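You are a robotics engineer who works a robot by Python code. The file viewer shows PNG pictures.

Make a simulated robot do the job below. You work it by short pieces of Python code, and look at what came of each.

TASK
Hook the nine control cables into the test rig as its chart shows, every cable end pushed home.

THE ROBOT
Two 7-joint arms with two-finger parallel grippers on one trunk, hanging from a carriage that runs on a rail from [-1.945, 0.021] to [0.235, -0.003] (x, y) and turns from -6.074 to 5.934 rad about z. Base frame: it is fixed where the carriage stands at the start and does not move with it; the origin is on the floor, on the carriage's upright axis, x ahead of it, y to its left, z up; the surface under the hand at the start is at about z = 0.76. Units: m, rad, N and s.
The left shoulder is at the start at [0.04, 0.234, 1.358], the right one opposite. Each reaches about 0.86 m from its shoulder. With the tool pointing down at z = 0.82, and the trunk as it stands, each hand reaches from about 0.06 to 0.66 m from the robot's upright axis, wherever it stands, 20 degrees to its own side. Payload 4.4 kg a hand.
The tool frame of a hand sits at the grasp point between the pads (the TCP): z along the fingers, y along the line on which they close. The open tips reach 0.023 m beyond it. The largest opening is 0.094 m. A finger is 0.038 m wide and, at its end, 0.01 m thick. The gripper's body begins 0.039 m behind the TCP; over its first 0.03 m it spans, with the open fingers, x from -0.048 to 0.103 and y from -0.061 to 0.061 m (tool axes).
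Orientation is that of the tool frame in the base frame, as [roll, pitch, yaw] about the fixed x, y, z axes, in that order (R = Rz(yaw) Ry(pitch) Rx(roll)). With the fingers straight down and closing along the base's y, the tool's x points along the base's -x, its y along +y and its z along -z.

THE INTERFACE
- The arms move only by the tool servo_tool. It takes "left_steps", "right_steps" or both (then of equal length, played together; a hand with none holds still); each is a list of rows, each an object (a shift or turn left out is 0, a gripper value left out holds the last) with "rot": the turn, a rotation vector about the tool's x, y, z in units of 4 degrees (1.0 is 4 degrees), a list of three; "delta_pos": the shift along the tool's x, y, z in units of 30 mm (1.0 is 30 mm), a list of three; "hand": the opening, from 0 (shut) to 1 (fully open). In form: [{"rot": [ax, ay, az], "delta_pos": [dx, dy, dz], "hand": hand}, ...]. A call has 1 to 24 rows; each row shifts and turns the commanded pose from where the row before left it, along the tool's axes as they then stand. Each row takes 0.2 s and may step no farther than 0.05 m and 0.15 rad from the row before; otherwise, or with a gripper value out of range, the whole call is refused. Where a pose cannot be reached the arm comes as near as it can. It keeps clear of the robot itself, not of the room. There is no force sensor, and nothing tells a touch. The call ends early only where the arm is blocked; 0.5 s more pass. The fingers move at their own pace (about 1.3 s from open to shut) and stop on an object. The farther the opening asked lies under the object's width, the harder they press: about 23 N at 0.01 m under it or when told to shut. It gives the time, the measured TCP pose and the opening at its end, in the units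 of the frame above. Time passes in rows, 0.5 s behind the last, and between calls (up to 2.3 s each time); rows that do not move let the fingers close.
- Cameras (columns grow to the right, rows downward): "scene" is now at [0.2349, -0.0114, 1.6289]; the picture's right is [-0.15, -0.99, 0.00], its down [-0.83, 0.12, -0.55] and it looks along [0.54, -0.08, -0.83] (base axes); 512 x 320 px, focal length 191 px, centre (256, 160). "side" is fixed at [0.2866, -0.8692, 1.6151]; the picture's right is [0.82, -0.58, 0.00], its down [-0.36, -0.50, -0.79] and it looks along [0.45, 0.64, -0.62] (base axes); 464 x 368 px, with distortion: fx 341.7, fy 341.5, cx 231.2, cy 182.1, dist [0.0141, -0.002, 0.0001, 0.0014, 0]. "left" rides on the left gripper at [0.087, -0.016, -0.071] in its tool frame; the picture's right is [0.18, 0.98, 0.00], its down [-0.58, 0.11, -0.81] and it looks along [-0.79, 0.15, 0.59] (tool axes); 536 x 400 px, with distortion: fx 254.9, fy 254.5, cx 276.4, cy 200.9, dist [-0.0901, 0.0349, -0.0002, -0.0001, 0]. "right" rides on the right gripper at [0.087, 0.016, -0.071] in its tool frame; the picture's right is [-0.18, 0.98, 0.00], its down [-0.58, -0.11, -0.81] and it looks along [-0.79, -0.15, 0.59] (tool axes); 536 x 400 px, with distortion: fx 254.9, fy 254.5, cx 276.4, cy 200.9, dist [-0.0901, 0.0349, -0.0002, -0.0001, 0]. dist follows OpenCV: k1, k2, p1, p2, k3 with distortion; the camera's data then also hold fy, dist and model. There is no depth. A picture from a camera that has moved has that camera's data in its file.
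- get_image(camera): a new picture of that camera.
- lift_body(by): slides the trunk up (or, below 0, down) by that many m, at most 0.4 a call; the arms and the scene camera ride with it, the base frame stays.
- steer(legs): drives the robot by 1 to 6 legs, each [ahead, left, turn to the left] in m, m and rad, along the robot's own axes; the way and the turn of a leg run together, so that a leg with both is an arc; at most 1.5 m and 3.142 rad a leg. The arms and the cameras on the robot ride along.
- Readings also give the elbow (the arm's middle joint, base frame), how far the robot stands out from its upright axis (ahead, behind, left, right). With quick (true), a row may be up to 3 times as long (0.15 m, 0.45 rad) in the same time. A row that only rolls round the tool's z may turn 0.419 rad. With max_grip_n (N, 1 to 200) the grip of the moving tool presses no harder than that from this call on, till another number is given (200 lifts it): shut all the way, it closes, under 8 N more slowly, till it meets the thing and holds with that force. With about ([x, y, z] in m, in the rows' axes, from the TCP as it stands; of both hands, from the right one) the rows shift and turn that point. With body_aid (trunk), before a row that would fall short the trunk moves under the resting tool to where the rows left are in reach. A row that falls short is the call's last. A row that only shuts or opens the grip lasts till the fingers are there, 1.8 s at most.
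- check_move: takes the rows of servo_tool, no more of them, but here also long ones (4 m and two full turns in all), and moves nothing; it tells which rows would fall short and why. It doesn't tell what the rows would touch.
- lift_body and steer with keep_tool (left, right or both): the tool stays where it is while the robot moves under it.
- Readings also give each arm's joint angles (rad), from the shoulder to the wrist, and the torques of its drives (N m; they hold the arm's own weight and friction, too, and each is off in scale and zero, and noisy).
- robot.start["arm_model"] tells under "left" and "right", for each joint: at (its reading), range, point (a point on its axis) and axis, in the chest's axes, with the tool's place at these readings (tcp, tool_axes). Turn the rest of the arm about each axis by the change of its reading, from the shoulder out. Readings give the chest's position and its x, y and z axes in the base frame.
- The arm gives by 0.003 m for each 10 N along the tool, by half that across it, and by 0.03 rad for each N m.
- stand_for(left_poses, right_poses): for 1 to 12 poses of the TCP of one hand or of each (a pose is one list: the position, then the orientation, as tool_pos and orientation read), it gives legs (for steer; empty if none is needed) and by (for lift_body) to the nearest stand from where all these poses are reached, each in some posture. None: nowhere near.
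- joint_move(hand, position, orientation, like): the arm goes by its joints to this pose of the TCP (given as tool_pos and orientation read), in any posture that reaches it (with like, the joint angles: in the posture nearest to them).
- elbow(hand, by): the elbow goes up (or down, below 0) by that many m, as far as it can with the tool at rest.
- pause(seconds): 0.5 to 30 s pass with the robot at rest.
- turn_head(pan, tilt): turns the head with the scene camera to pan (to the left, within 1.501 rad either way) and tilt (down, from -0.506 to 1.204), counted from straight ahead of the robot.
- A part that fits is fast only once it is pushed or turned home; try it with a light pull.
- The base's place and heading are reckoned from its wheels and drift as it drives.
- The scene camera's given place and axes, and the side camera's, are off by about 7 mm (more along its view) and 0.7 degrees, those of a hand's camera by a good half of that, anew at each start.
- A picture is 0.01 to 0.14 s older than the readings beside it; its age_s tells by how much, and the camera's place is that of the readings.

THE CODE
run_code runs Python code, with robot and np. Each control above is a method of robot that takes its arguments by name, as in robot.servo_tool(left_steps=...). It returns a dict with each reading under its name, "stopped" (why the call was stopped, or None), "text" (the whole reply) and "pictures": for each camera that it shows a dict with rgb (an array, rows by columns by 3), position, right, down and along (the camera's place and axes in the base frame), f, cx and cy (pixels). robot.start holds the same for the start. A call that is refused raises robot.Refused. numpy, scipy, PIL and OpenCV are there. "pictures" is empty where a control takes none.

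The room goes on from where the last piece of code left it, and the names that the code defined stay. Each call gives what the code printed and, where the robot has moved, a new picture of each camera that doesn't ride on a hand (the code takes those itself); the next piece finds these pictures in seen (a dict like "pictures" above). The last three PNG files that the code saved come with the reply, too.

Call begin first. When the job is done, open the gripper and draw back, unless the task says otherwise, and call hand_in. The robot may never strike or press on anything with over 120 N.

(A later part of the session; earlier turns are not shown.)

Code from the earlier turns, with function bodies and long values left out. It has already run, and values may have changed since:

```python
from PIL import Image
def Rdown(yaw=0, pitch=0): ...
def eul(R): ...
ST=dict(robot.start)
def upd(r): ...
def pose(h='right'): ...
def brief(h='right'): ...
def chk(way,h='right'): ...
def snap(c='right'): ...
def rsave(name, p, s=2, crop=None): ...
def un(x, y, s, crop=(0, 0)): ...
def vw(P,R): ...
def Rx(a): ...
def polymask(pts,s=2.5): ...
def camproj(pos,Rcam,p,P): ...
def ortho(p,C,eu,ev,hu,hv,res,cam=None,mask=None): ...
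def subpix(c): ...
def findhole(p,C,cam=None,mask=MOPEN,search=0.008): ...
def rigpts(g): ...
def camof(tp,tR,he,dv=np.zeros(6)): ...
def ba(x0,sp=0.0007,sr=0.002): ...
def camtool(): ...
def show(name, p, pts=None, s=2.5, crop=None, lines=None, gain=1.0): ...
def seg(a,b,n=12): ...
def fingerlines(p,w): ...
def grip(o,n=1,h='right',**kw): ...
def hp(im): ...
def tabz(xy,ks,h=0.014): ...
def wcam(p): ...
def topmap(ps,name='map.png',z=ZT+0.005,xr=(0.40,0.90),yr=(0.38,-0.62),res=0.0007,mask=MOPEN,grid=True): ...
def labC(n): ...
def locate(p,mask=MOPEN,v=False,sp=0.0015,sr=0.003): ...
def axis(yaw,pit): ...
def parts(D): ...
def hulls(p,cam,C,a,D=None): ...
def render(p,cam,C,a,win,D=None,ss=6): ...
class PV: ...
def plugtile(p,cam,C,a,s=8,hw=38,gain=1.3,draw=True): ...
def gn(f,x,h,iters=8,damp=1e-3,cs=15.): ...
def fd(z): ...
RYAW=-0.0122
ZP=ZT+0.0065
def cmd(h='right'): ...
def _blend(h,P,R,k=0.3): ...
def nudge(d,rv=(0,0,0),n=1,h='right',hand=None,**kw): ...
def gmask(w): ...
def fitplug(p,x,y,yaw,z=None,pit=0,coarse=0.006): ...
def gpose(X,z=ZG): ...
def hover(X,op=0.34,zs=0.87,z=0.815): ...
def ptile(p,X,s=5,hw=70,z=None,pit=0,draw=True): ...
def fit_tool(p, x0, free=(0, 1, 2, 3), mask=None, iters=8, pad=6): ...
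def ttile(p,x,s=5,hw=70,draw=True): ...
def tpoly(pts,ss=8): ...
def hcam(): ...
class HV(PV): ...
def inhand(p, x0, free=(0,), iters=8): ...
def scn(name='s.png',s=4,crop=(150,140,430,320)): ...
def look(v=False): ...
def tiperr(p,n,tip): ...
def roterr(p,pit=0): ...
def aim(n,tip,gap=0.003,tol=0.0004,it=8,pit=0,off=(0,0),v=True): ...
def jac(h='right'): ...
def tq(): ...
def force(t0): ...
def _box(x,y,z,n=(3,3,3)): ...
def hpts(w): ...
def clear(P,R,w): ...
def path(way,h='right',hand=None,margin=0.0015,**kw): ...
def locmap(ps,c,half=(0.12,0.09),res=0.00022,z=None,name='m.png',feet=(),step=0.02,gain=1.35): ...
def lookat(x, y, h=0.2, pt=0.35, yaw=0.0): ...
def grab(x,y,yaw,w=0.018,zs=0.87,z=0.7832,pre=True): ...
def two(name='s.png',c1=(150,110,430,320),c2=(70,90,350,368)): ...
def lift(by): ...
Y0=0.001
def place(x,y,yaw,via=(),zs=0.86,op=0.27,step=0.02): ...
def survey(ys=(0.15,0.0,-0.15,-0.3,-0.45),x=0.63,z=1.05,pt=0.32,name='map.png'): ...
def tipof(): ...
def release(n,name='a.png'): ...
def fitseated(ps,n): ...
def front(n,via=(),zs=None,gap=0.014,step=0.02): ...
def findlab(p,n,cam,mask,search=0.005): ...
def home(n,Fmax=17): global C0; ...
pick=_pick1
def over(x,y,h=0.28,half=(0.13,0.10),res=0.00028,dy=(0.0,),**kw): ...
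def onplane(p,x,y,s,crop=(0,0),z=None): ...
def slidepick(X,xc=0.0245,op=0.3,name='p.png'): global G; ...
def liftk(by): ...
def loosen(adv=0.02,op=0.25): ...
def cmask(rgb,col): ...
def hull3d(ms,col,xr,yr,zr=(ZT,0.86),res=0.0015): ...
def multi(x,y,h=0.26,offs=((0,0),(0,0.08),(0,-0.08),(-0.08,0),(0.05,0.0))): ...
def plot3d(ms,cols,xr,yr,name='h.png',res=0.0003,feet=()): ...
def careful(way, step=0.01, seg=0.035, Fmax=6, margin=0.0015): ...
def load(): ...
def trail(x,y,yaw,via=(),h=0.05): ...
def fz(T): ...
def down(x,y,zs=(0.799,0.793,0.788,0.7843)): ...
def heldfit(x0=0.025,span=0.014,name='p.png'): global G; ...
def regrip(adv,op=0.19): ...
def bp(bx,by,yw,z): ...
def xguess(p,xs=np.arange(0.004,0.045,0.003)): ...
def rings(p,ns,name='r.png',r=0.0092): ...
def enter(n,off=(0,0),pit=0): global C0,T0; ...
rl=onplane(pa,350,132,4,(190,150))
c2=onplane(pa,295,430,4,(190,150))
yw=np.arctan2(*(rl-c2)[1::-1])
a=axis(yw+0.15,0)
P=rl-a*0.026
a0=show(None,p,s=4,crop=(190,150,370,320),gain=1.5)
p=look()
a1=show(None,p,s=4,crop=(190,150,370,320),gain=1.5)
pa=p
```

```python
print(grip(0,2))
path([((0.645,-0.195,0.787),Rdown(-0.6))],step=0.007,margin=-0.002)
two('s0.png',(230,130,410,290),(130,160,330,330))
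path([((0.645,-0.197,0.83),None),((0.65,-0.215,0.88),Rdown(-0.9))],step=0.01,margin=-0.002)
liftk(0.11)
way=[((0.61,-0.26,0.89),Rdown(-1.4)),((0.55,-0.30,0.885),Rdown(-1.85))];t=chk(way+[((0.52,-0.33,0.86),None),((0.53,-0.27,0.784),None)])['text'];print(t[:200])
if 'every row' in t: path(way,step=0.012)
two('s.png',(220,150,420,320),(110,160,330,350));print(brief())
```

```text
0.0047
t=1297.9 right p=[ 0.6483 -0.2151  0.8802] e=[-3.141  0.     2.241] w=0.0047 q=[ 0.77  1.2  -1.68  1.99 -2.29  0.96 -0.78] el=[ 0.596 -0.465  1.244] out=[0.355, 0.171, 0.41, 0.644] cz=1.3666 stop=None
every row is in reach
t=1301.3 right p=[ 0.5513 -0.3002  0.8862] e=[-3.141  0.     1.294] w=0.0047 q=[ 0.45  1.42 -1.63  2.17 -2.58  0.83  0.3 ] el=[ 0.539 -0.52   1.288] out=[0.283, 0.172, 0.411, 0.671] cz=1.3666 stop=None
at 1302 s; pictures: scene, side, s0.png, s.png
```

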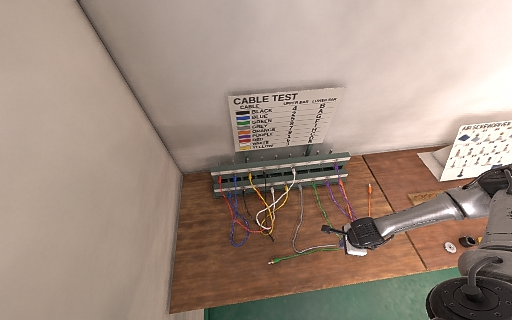

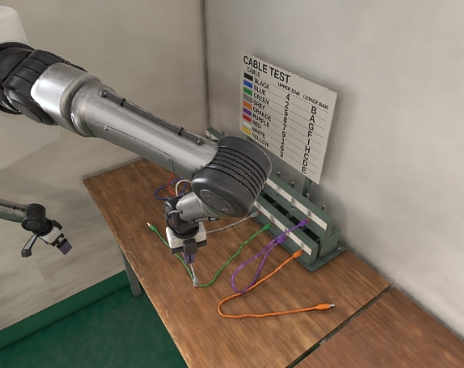

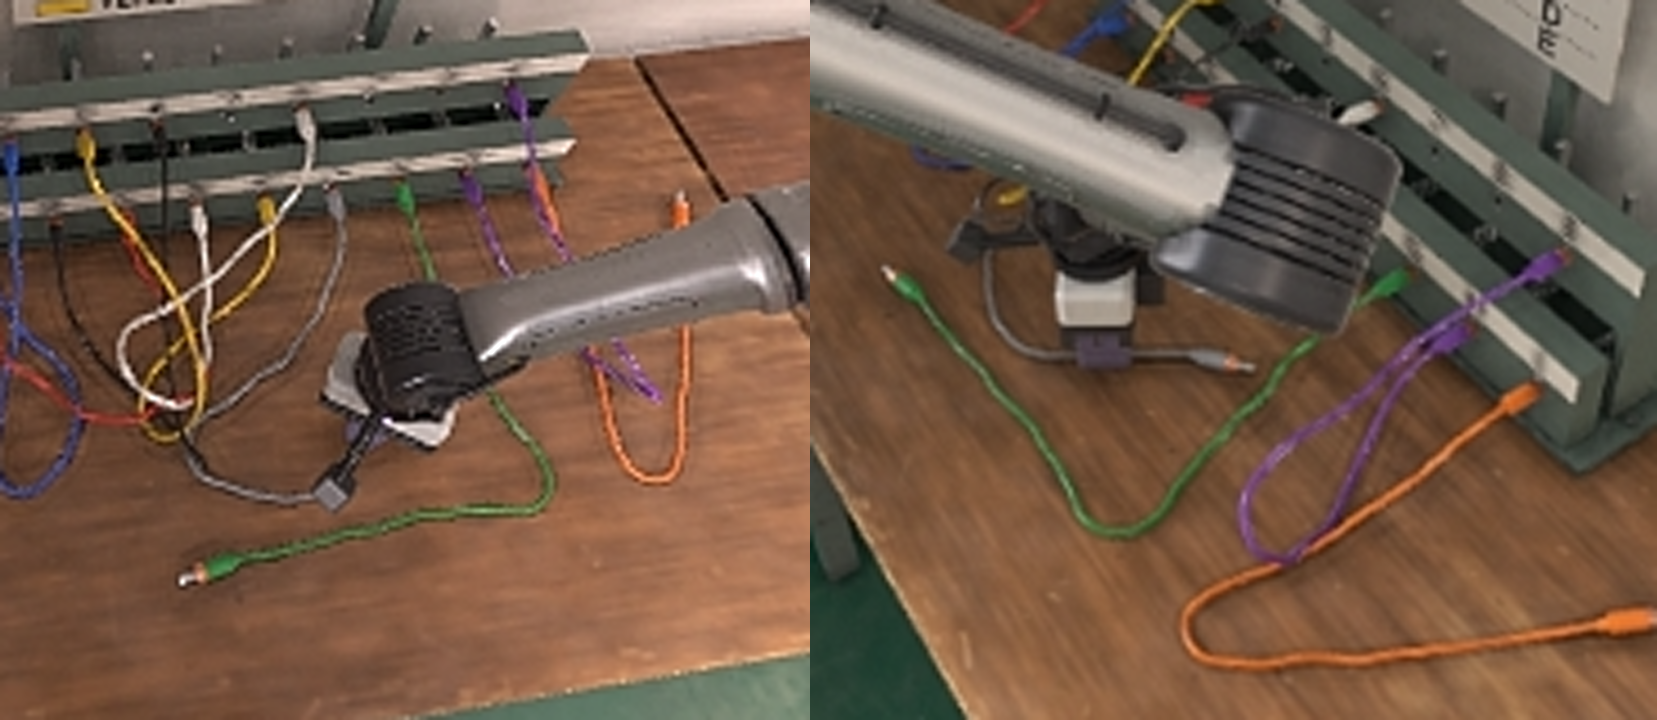

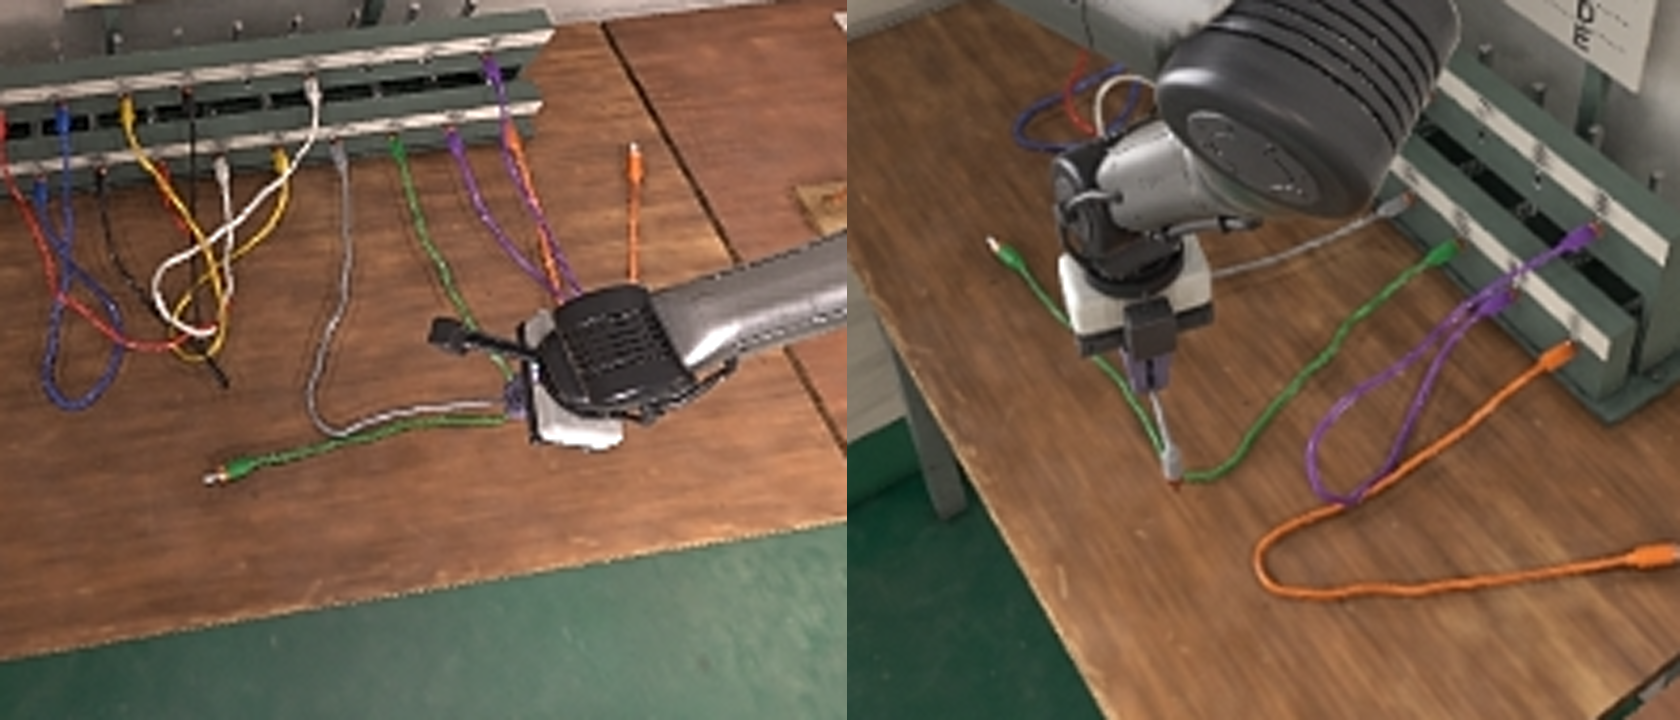

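```python
way=[((0.52,-0.375,0.875),Rdown(-1.8)),((0.517,-0.385,0.85),None)]
t=chk(way+[((0.524,-0.335,0.784),None)])['text'];print(t[:200])
if 'every row' in t:
    path(way,step=0.008);upd(robot.pause(seconds=0.8))
    path([((0.518,-0.378,0.835),None),((0.523,-0.342,0.803),None)],step=0.006)
    two('s.png',(220,150,420,320),(110,160,330,350));print(brief());p=look();show('r.png',p,s=2)
```

```text
every row is in reach
t=1310.4 right p=[ 0.5229 -0.3422  0.8049] e=[ 3.141 -0.003  1.343] w=0.0047 q=[ 0.36  1.31 -1.73  1.92 -2.78  0.62  0.39] el=[ 0.537 -0.508  1.248] out=[0.283, 0.172, 0.411, 0.659] cz=1.3666 stop=None
at 1311 s; pictures: scene, side, s.png, r.png
```

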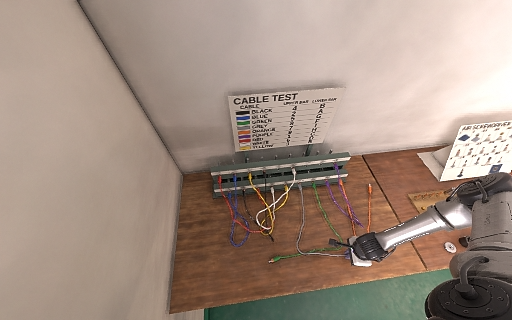

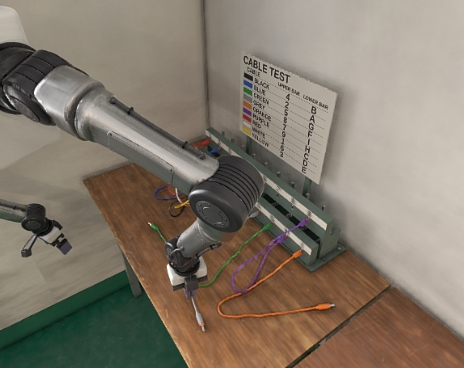

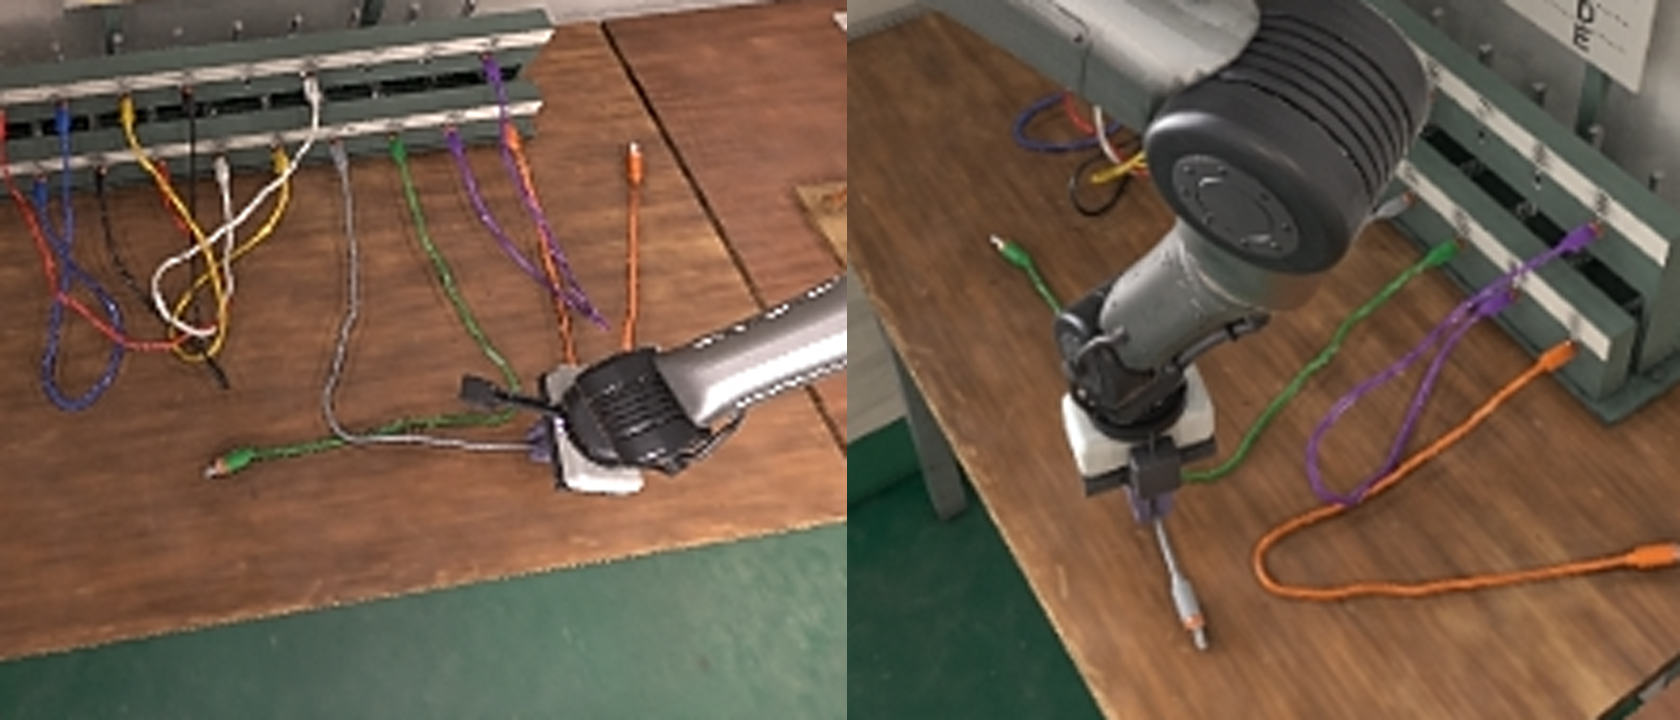

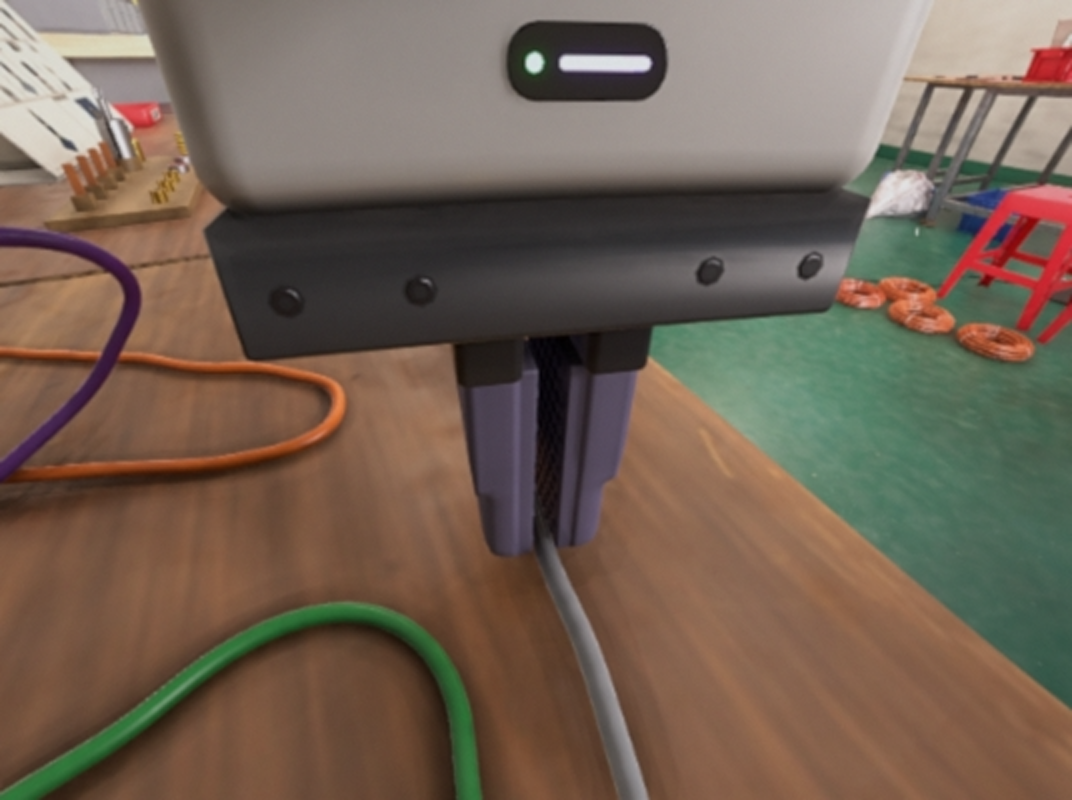

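```python
down(0.524,-0.338,zs=(0.797,0.791,0.787,0.7843))
_,R=cmd();a=-R[:,0];grip(0.24,2);p=look();a0=show(None,p,s=4,crop=(190,150,370,320),gain=1.5)
nudge(a*0.03,n=5);pa=look();a1=show(None,pa,s=4,crop=(190,150,370,320),gain=1.5)
Image.fromarray(np.hstack([a0,a1])).save('b.png');two('s.png',(220,150,420,320),(110,160,330,350));print(brief())
```

```text
t=1316.3 right p=[ 0.5195 -0.3665  0.783 ] e=[ 3.141 -0.003  1.343] w=0.0224 q=[ 0.31  1.29 -1.72  1.82 -2.82  0.54  0.4 ] el=[ 0.534 -0.51   1.238] out=[0.283, 0.172, 0.411, 0.656] cz=1.3666 stop=None
at 1316 s; pictures: scene, side, b.png, s.png
```

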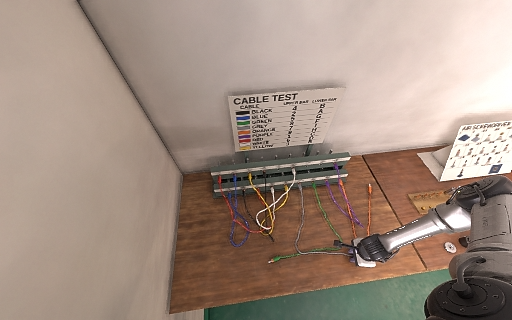

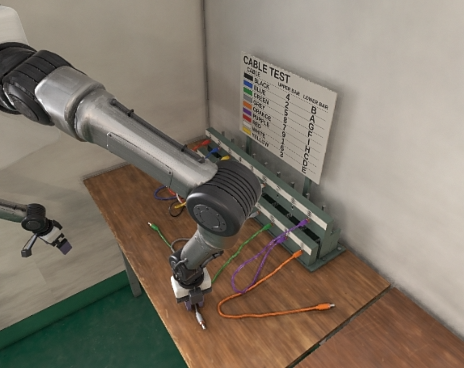

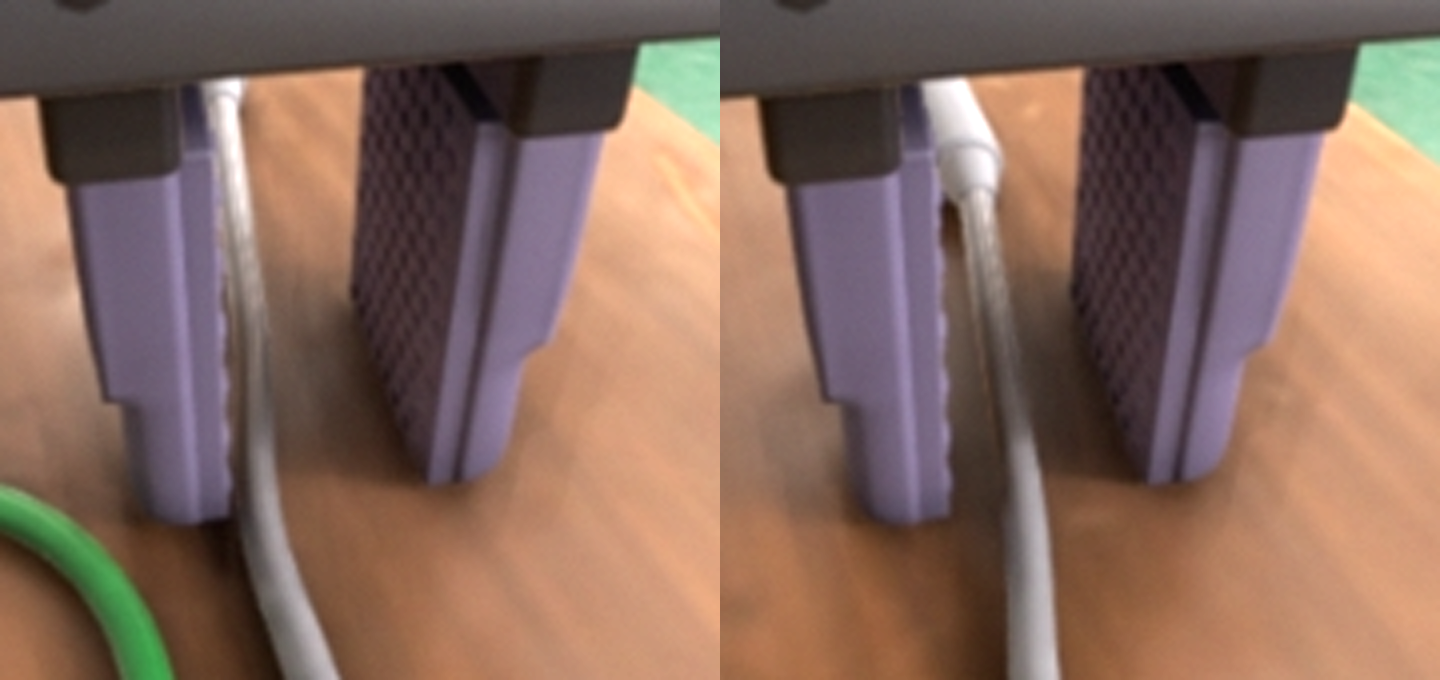

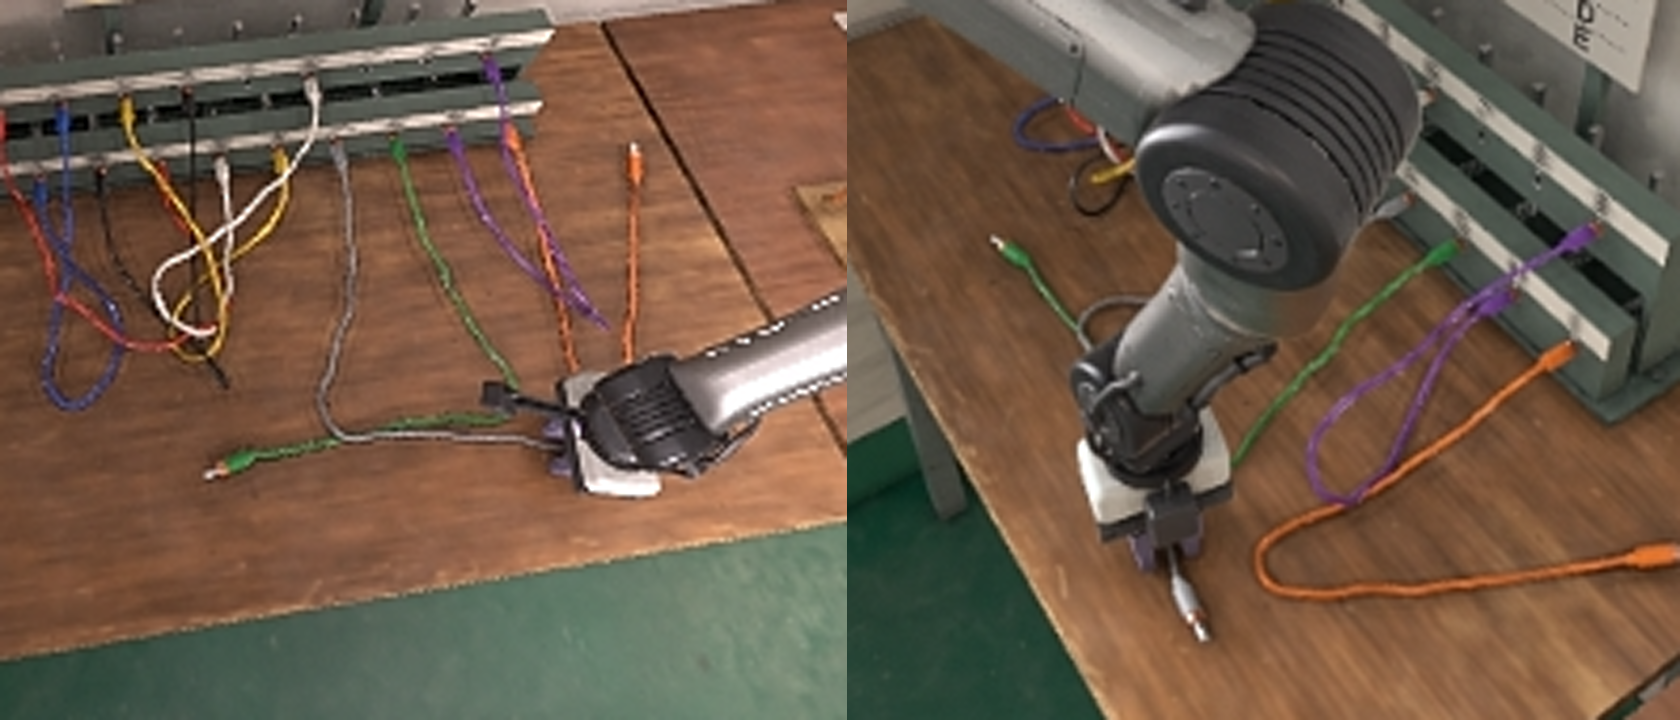

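```python
rl=onplane(pa,980-720,195,4,(190,150));print(rl)
X,s=fitplug(pa,*(rl+axis(-1.68,0)*0.037)[:2],-1.68,coarse=0.003);print(X,s)
if abs(X[2]+1.7)>0.25: X=np.r_[(rl+axis(-1.68,0)*0.037)[:2],-1.68]
G=slidepick(X,op=0.32);print(brief())
```

```text
[ 0.5108 -0.4018  0.7681]
[ 0.5045 -0.4374 -1.7923] 7.976970213901979
slide [ 0.5045 -0.4408 -1.7223] 10.6
slide [ 0.5047 -0.4387 -1.7355] 12.3
open fit [ 14.19   3.3   -8.28 -22.81   0.  ] 11.0 zr -14.3 w 0.0121 held x 22.96 6.4
t=1319.7 right p=[ 0.5072 -0.4163  0.7829] e=[-3.139  0.001  1.421] w=0.0121 q=[ 0.2   1.35 -1.67  1.76 -2.88  0.43  0.34] el=[ 0.523 -0.522  1.253] out=[0.283, 0.172, 0.411, 0.659] cz=1.3669 stop=None
at 1320 s; pictures: scene, side, p.png
```

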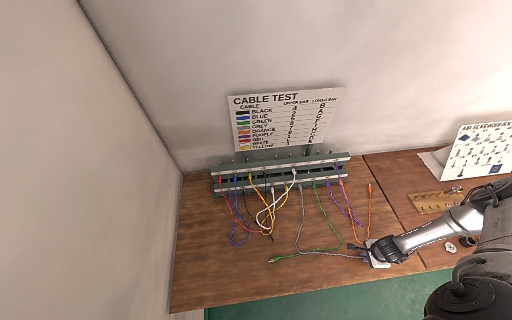

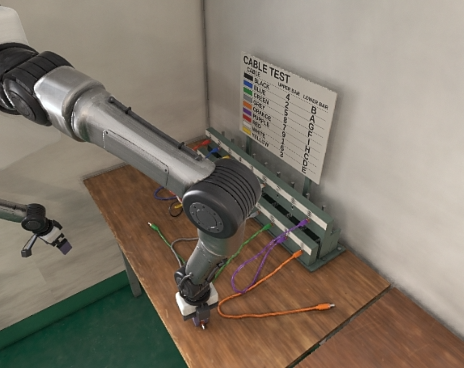

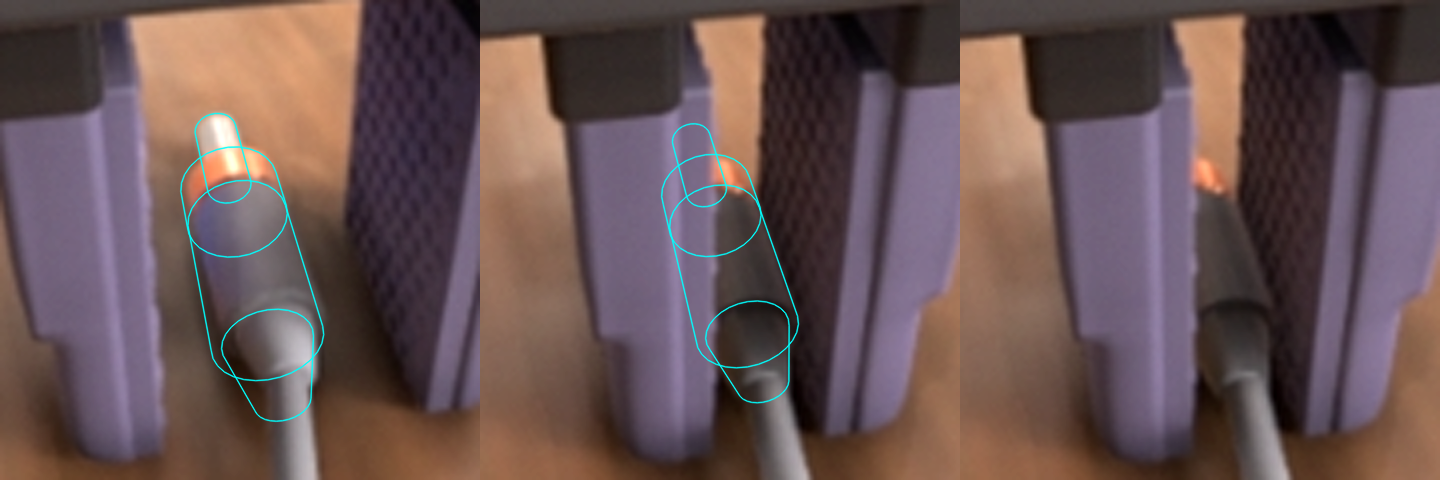

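```python
G['z']=-0.0146;xi,si,_=inhand(G['p'],[0.023,Y0,G['z'],0,0]);G['x']=xi[0];print(xi[0],si)
P,_=cmd()
way=[((P[0],P[1],0.82),None),((0.58,-0.36,0.93),Rdown(-1.4)),((0.70,-0.32,0.97),Rdown(-0.7)),((0.77,-0.32,0.96),Rdown(-0.2))]
t=chk(way)['text'];print(t[:200])
if 'every row' in t:
    path(way,step=0.014,margin=-0.002);liftk(1.258-ST['chest position'][2])
    careful([((0.82,-0.326,0.93),Rdown(RYAW))])
    two('s.png',(220,120,430,320),(110,130,350,350))
```

```text
0.02324147417068338 6.309373360458366
every row is in reach
t=1328.9 right p=[ 0.7701 -0.3188  0.9579] e=[-3.136  0.     2.946] w=0.0121 q=[ 0.79  1.52 -1.18  1.94 -1.75  1.23 -2.09] el=[ 0.544 -0.527  1.236] out=[0.421, 0.172, 0.411, 0.674] cz=1.2583 stop=None
loads [0.3, 0.4]
at 1331 s; pictures: scene, side, s.png
```

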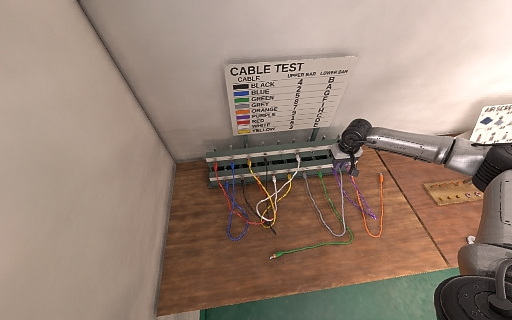

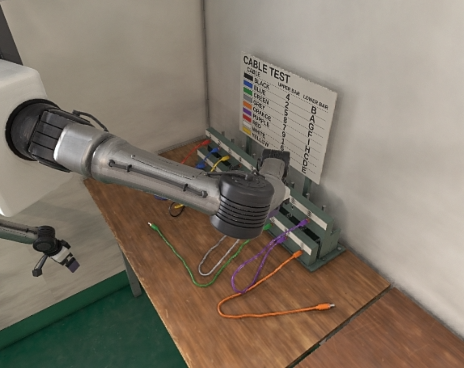

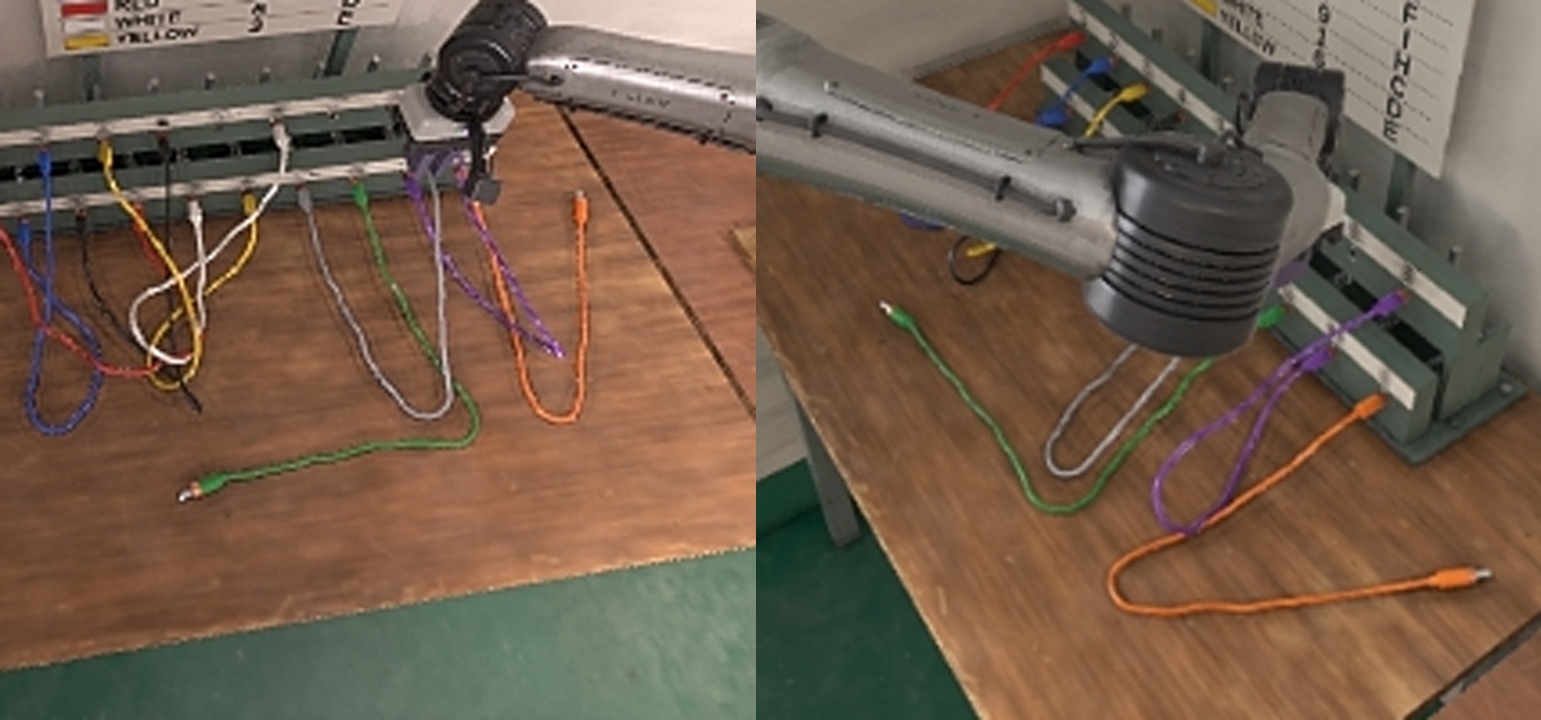

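```python
if front('8',zs=0.91) and enter('8') and home('8'): release('8')
two('s.png',(220,120,430,320),(110,130,350,350))
```

```text
loc LF LG LH 7 rms 0.05 dv [-1.6  0.5 -0.5  0.1  1.3 -0.7] sd [0.2  0.14 0.16]
in hand x 23.79 was 23.24 pitch fit -0.024 w 0.0121
aimed True [ 0.14 -0.1   0.34] 4 [0.2  0.13 0.13] [-0.3 -0.6  0.5]
    2.0 [ 1.37 -0.25 -0.05] [0.4 0.1 0.4]
    4.5 [ 3.24  0.06 -0.07] [ 1.7 -0.9 -1.8]
    7.0 [ 4.46  0.06 -0.07] [ 3.6 -0.7 -2.7]
push 10:7.7/4N 13:8.8/7N 16:10.3/12N 18:13.8/9N 19:14.5/10N 21:14.5/12N 22:14.5/18N end [14.51  0.13 -0.22]
relaxed [14.54  0.14 -0.23] [ 4.8 -0.7 -0.2]
seated 8 [0.14 0.   0.  ] [-0.014 -0.009] 11.8 [5, 5, 6]
at 1346 s; pictures: scene, side, g.png, a.png, s.png
```

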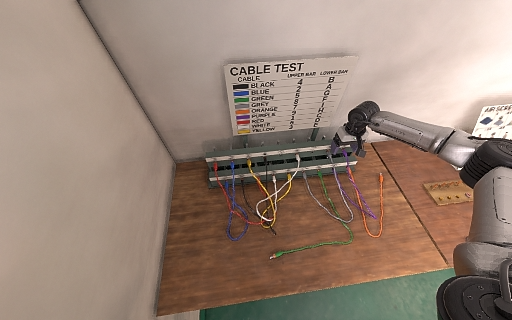

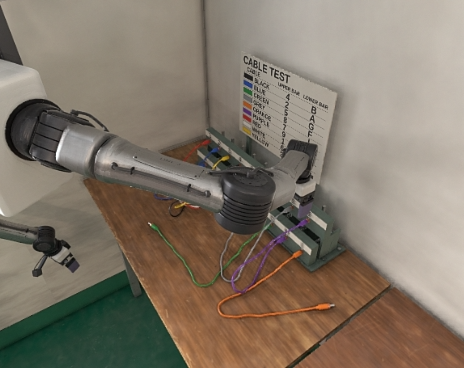

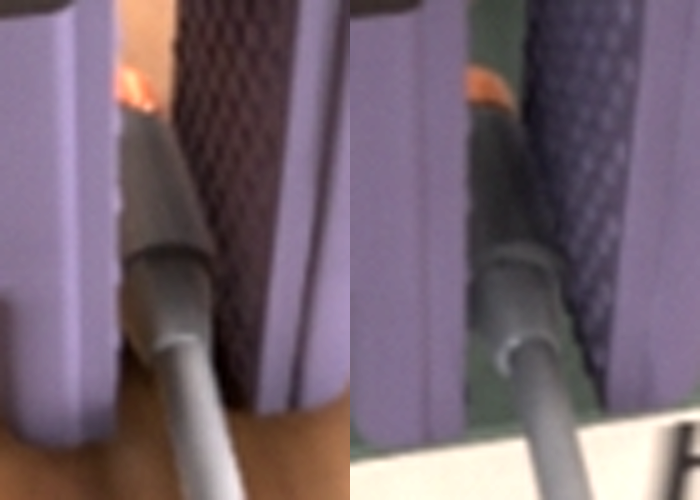

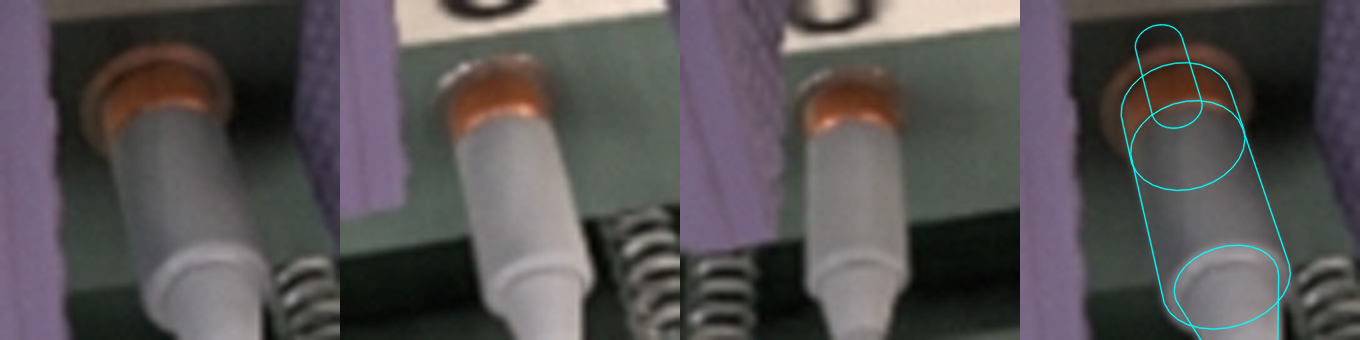

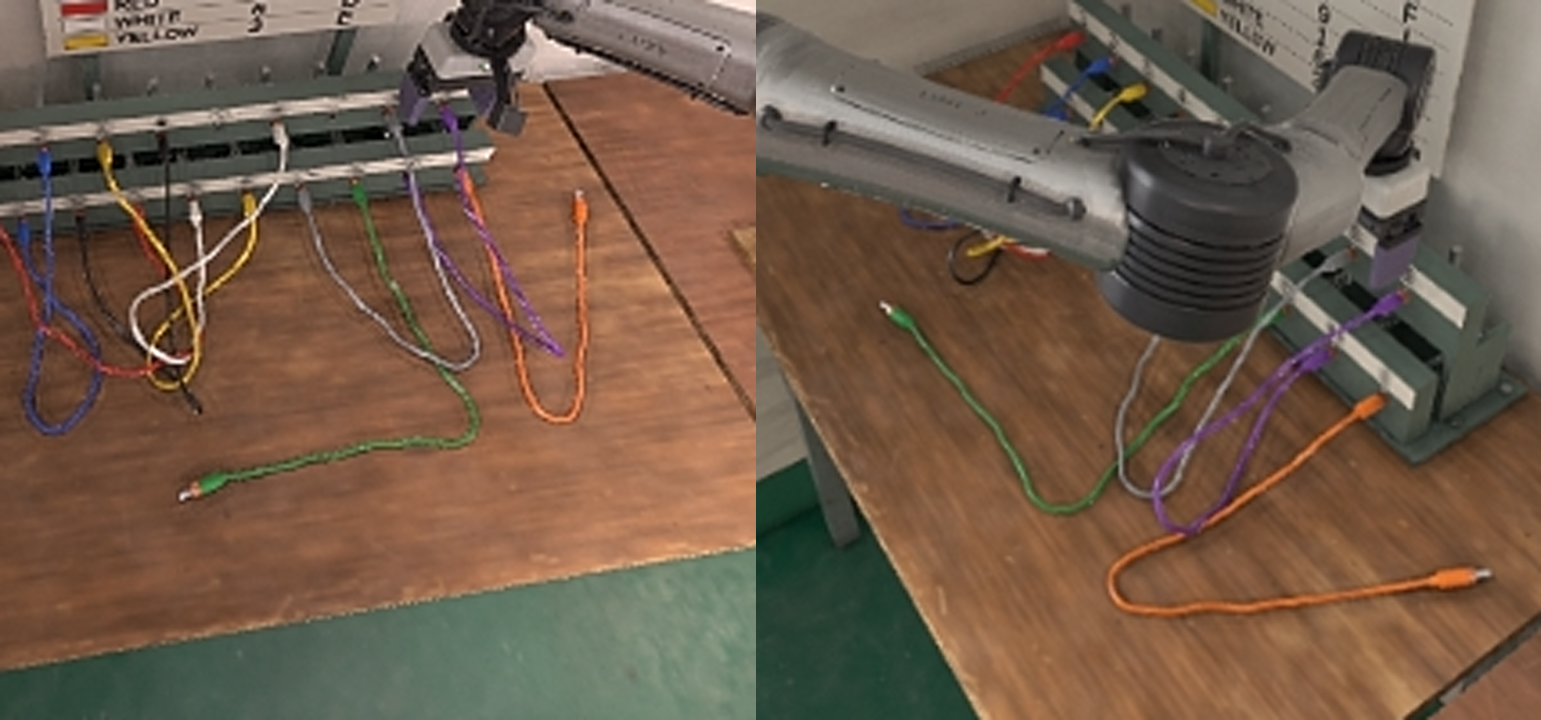

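```python
P,_=cmd();path([((P[0]-0.05,P[1]+0.02,1.0),None),((0.73,-0.25,1.01),Rdown(0.3))],step=0.03)
liftk(0.10)
way=[((0.60,-0.14,0.97),Rdown(1.0)),((0.55,-0.09,0.90),Rdown(1.45,0.1))];t=chk(way)['text'];print(t[:300])
if 'every row' in t:
    path(way,step=0.03,hand=0.8);p=look();print(brief());print(ST['text'][ST['text'].find('right joints allow'):][:80] if 'text' in ST else '')
    locmap([p],(0.55,-0.05),(0.09,0.07),res=0.0002,z=ZP)
```

```text
t=1350.0 right p=[ 0.7297 -0.2493  1.0062] e=[ 3.14  -0.002 -2.84 ] w=0.0748 q=[ 0.74  1.4  -1.24  2.05 -1.93  1.21 -2.33] el=[ 0.57  -0.507  1.293] out=[0.415, 0.172, 0.412, 0.671] cz=1.3563 stop=None
every row is in reach
t=1352.8 right p=[ 0.5494 -0.0906  0.9013] e=[-3.139 -0.102 -1.693] w=0.0748 q=[ 0.66  0.88 -1.57  2.2  -2.44  1.47 -2.76] el=[ 0.615 -0.38   1.151] out=[0.32, 0.171, 0.411, 0.569] cz=1.3584 stop=None
right joints allow a turn about the tool's z of: [6.283, -0.698]
trunk travel le
at 1353 s; pictures: scene, side, m.png
```

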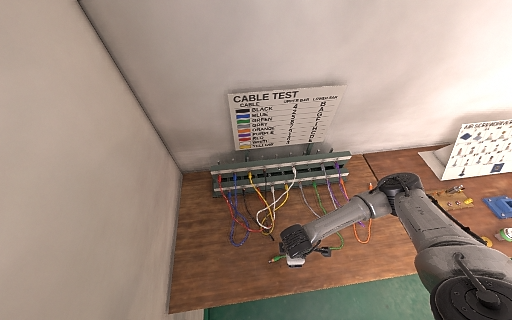

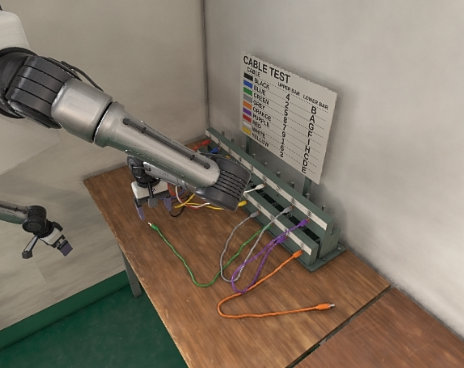

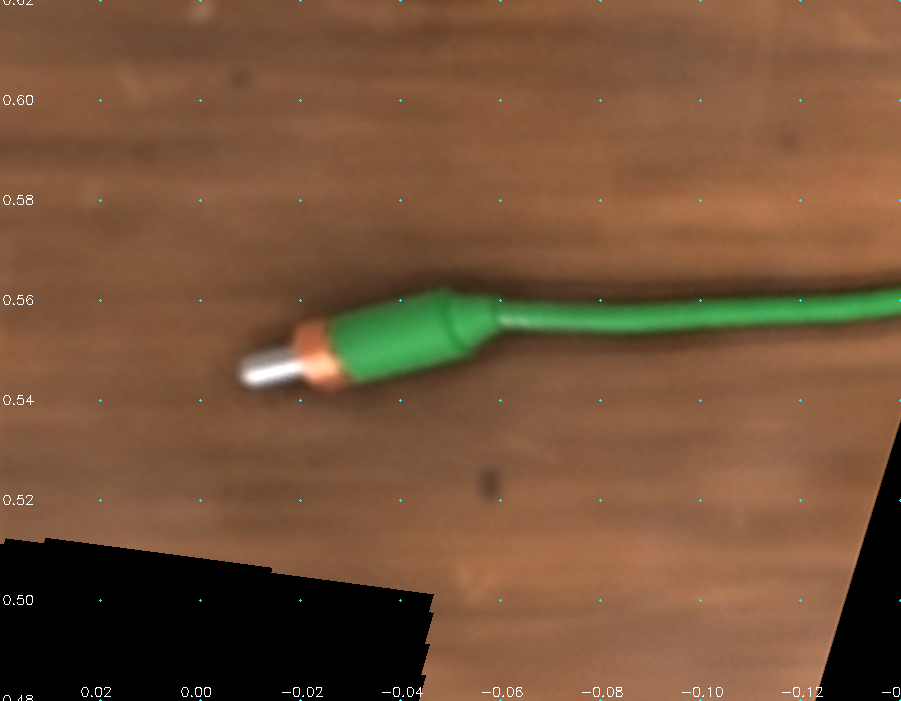

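```python
t=chk([((0.555,-0.045,0.90),Rdown(1.83)),((0.555,-0.045,0.784),None)])['text'];print(t[:300])
if 'every row' in t:
    G=pick([0.5485,-0.0215,1.82],op=0.32,zs=0.90);print(brief())
```

```text
every row is in reach
hover [ 0.5468 -0.0243  1.8336] 14.2
pick [ 0.5513 -0.0209  1.7815] open fit [ 23.99   2.66 -16.51   2.53   0.  ] 12.4 zr -16.8 n 0 w 0.0121 held x 23.04 4.2
t=1359.3 right p=[ 0.5578 -0.0438  0.7854] e=[ 3.139 -0.003 -1.362] w=0.0121 q=[ 0.9   0.62 -2.07  1.8  -2.47  0.99 -2.88] el=[ 0.657 -0.281  1.147] out=[0.361, 0.171, 0.411, 0.508] cz=1.3587 stop=None
at 1359 s; pictures: scene, side, p.png
```

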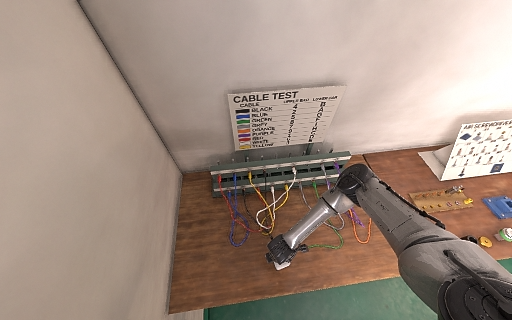

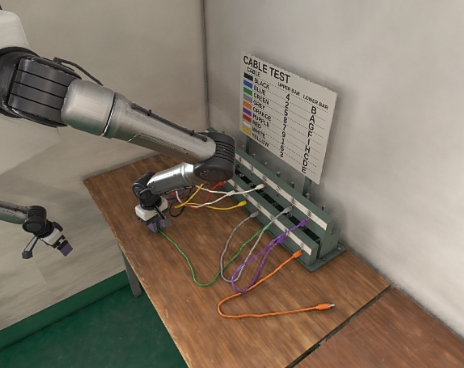

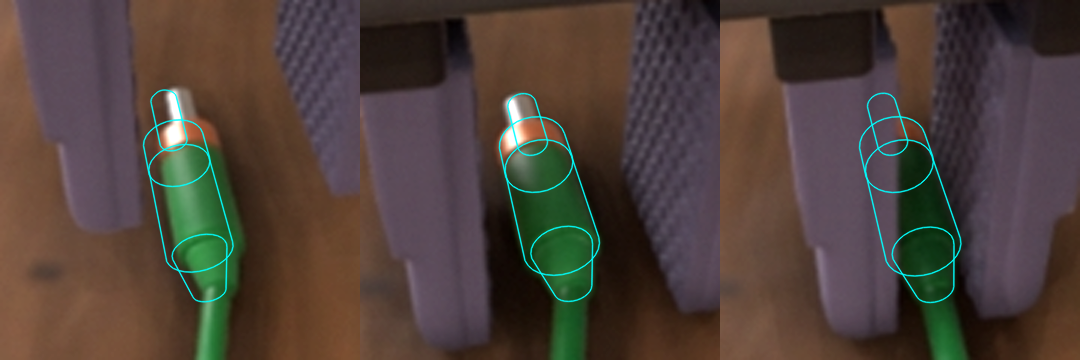

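```python
P,_=cmd()
way=[((P[0],P[1],0.83),None),((0.58,-0.09,0.95),Rdown(1.3)),((0.68,-0.13,0.985),Rdown(0.6))]
t=chk(way)['text'];print(t[:200])
if 'every row' in t:
    path(way,step=0.014,margin=-0.002);liftk(1.258-ST['chest position'][2])
    careful([((0.78,-0.122,0.975),Rdown(0.15)),((0.845,-0.117,0.935),Rdown(RYAW))])
    two('s.png',(200,120,430,320),(110,130,350,350));show('r.png',look(),s=2,gain=1.3)
```

```text
every row is in reach
t=1366.5 right p=[ 0.6813 -0.1305  0.9866] e=[ 3.139 -0.001 -2.54 ] w=0.0122 q=[ 1.33  1.2  -1.67  2.29 -1.86  1.38 -2.21] el=[ 0.64  -0.449  1.218] out=[0.414, 0.171, 0.409, 0.642] cz=1.2608 stop=None
loads [0.6, 0.6, 0.6, 0.6, 0.7, 0.6]
at 1373 s; pictures: scene, side, s.png, r.png
```

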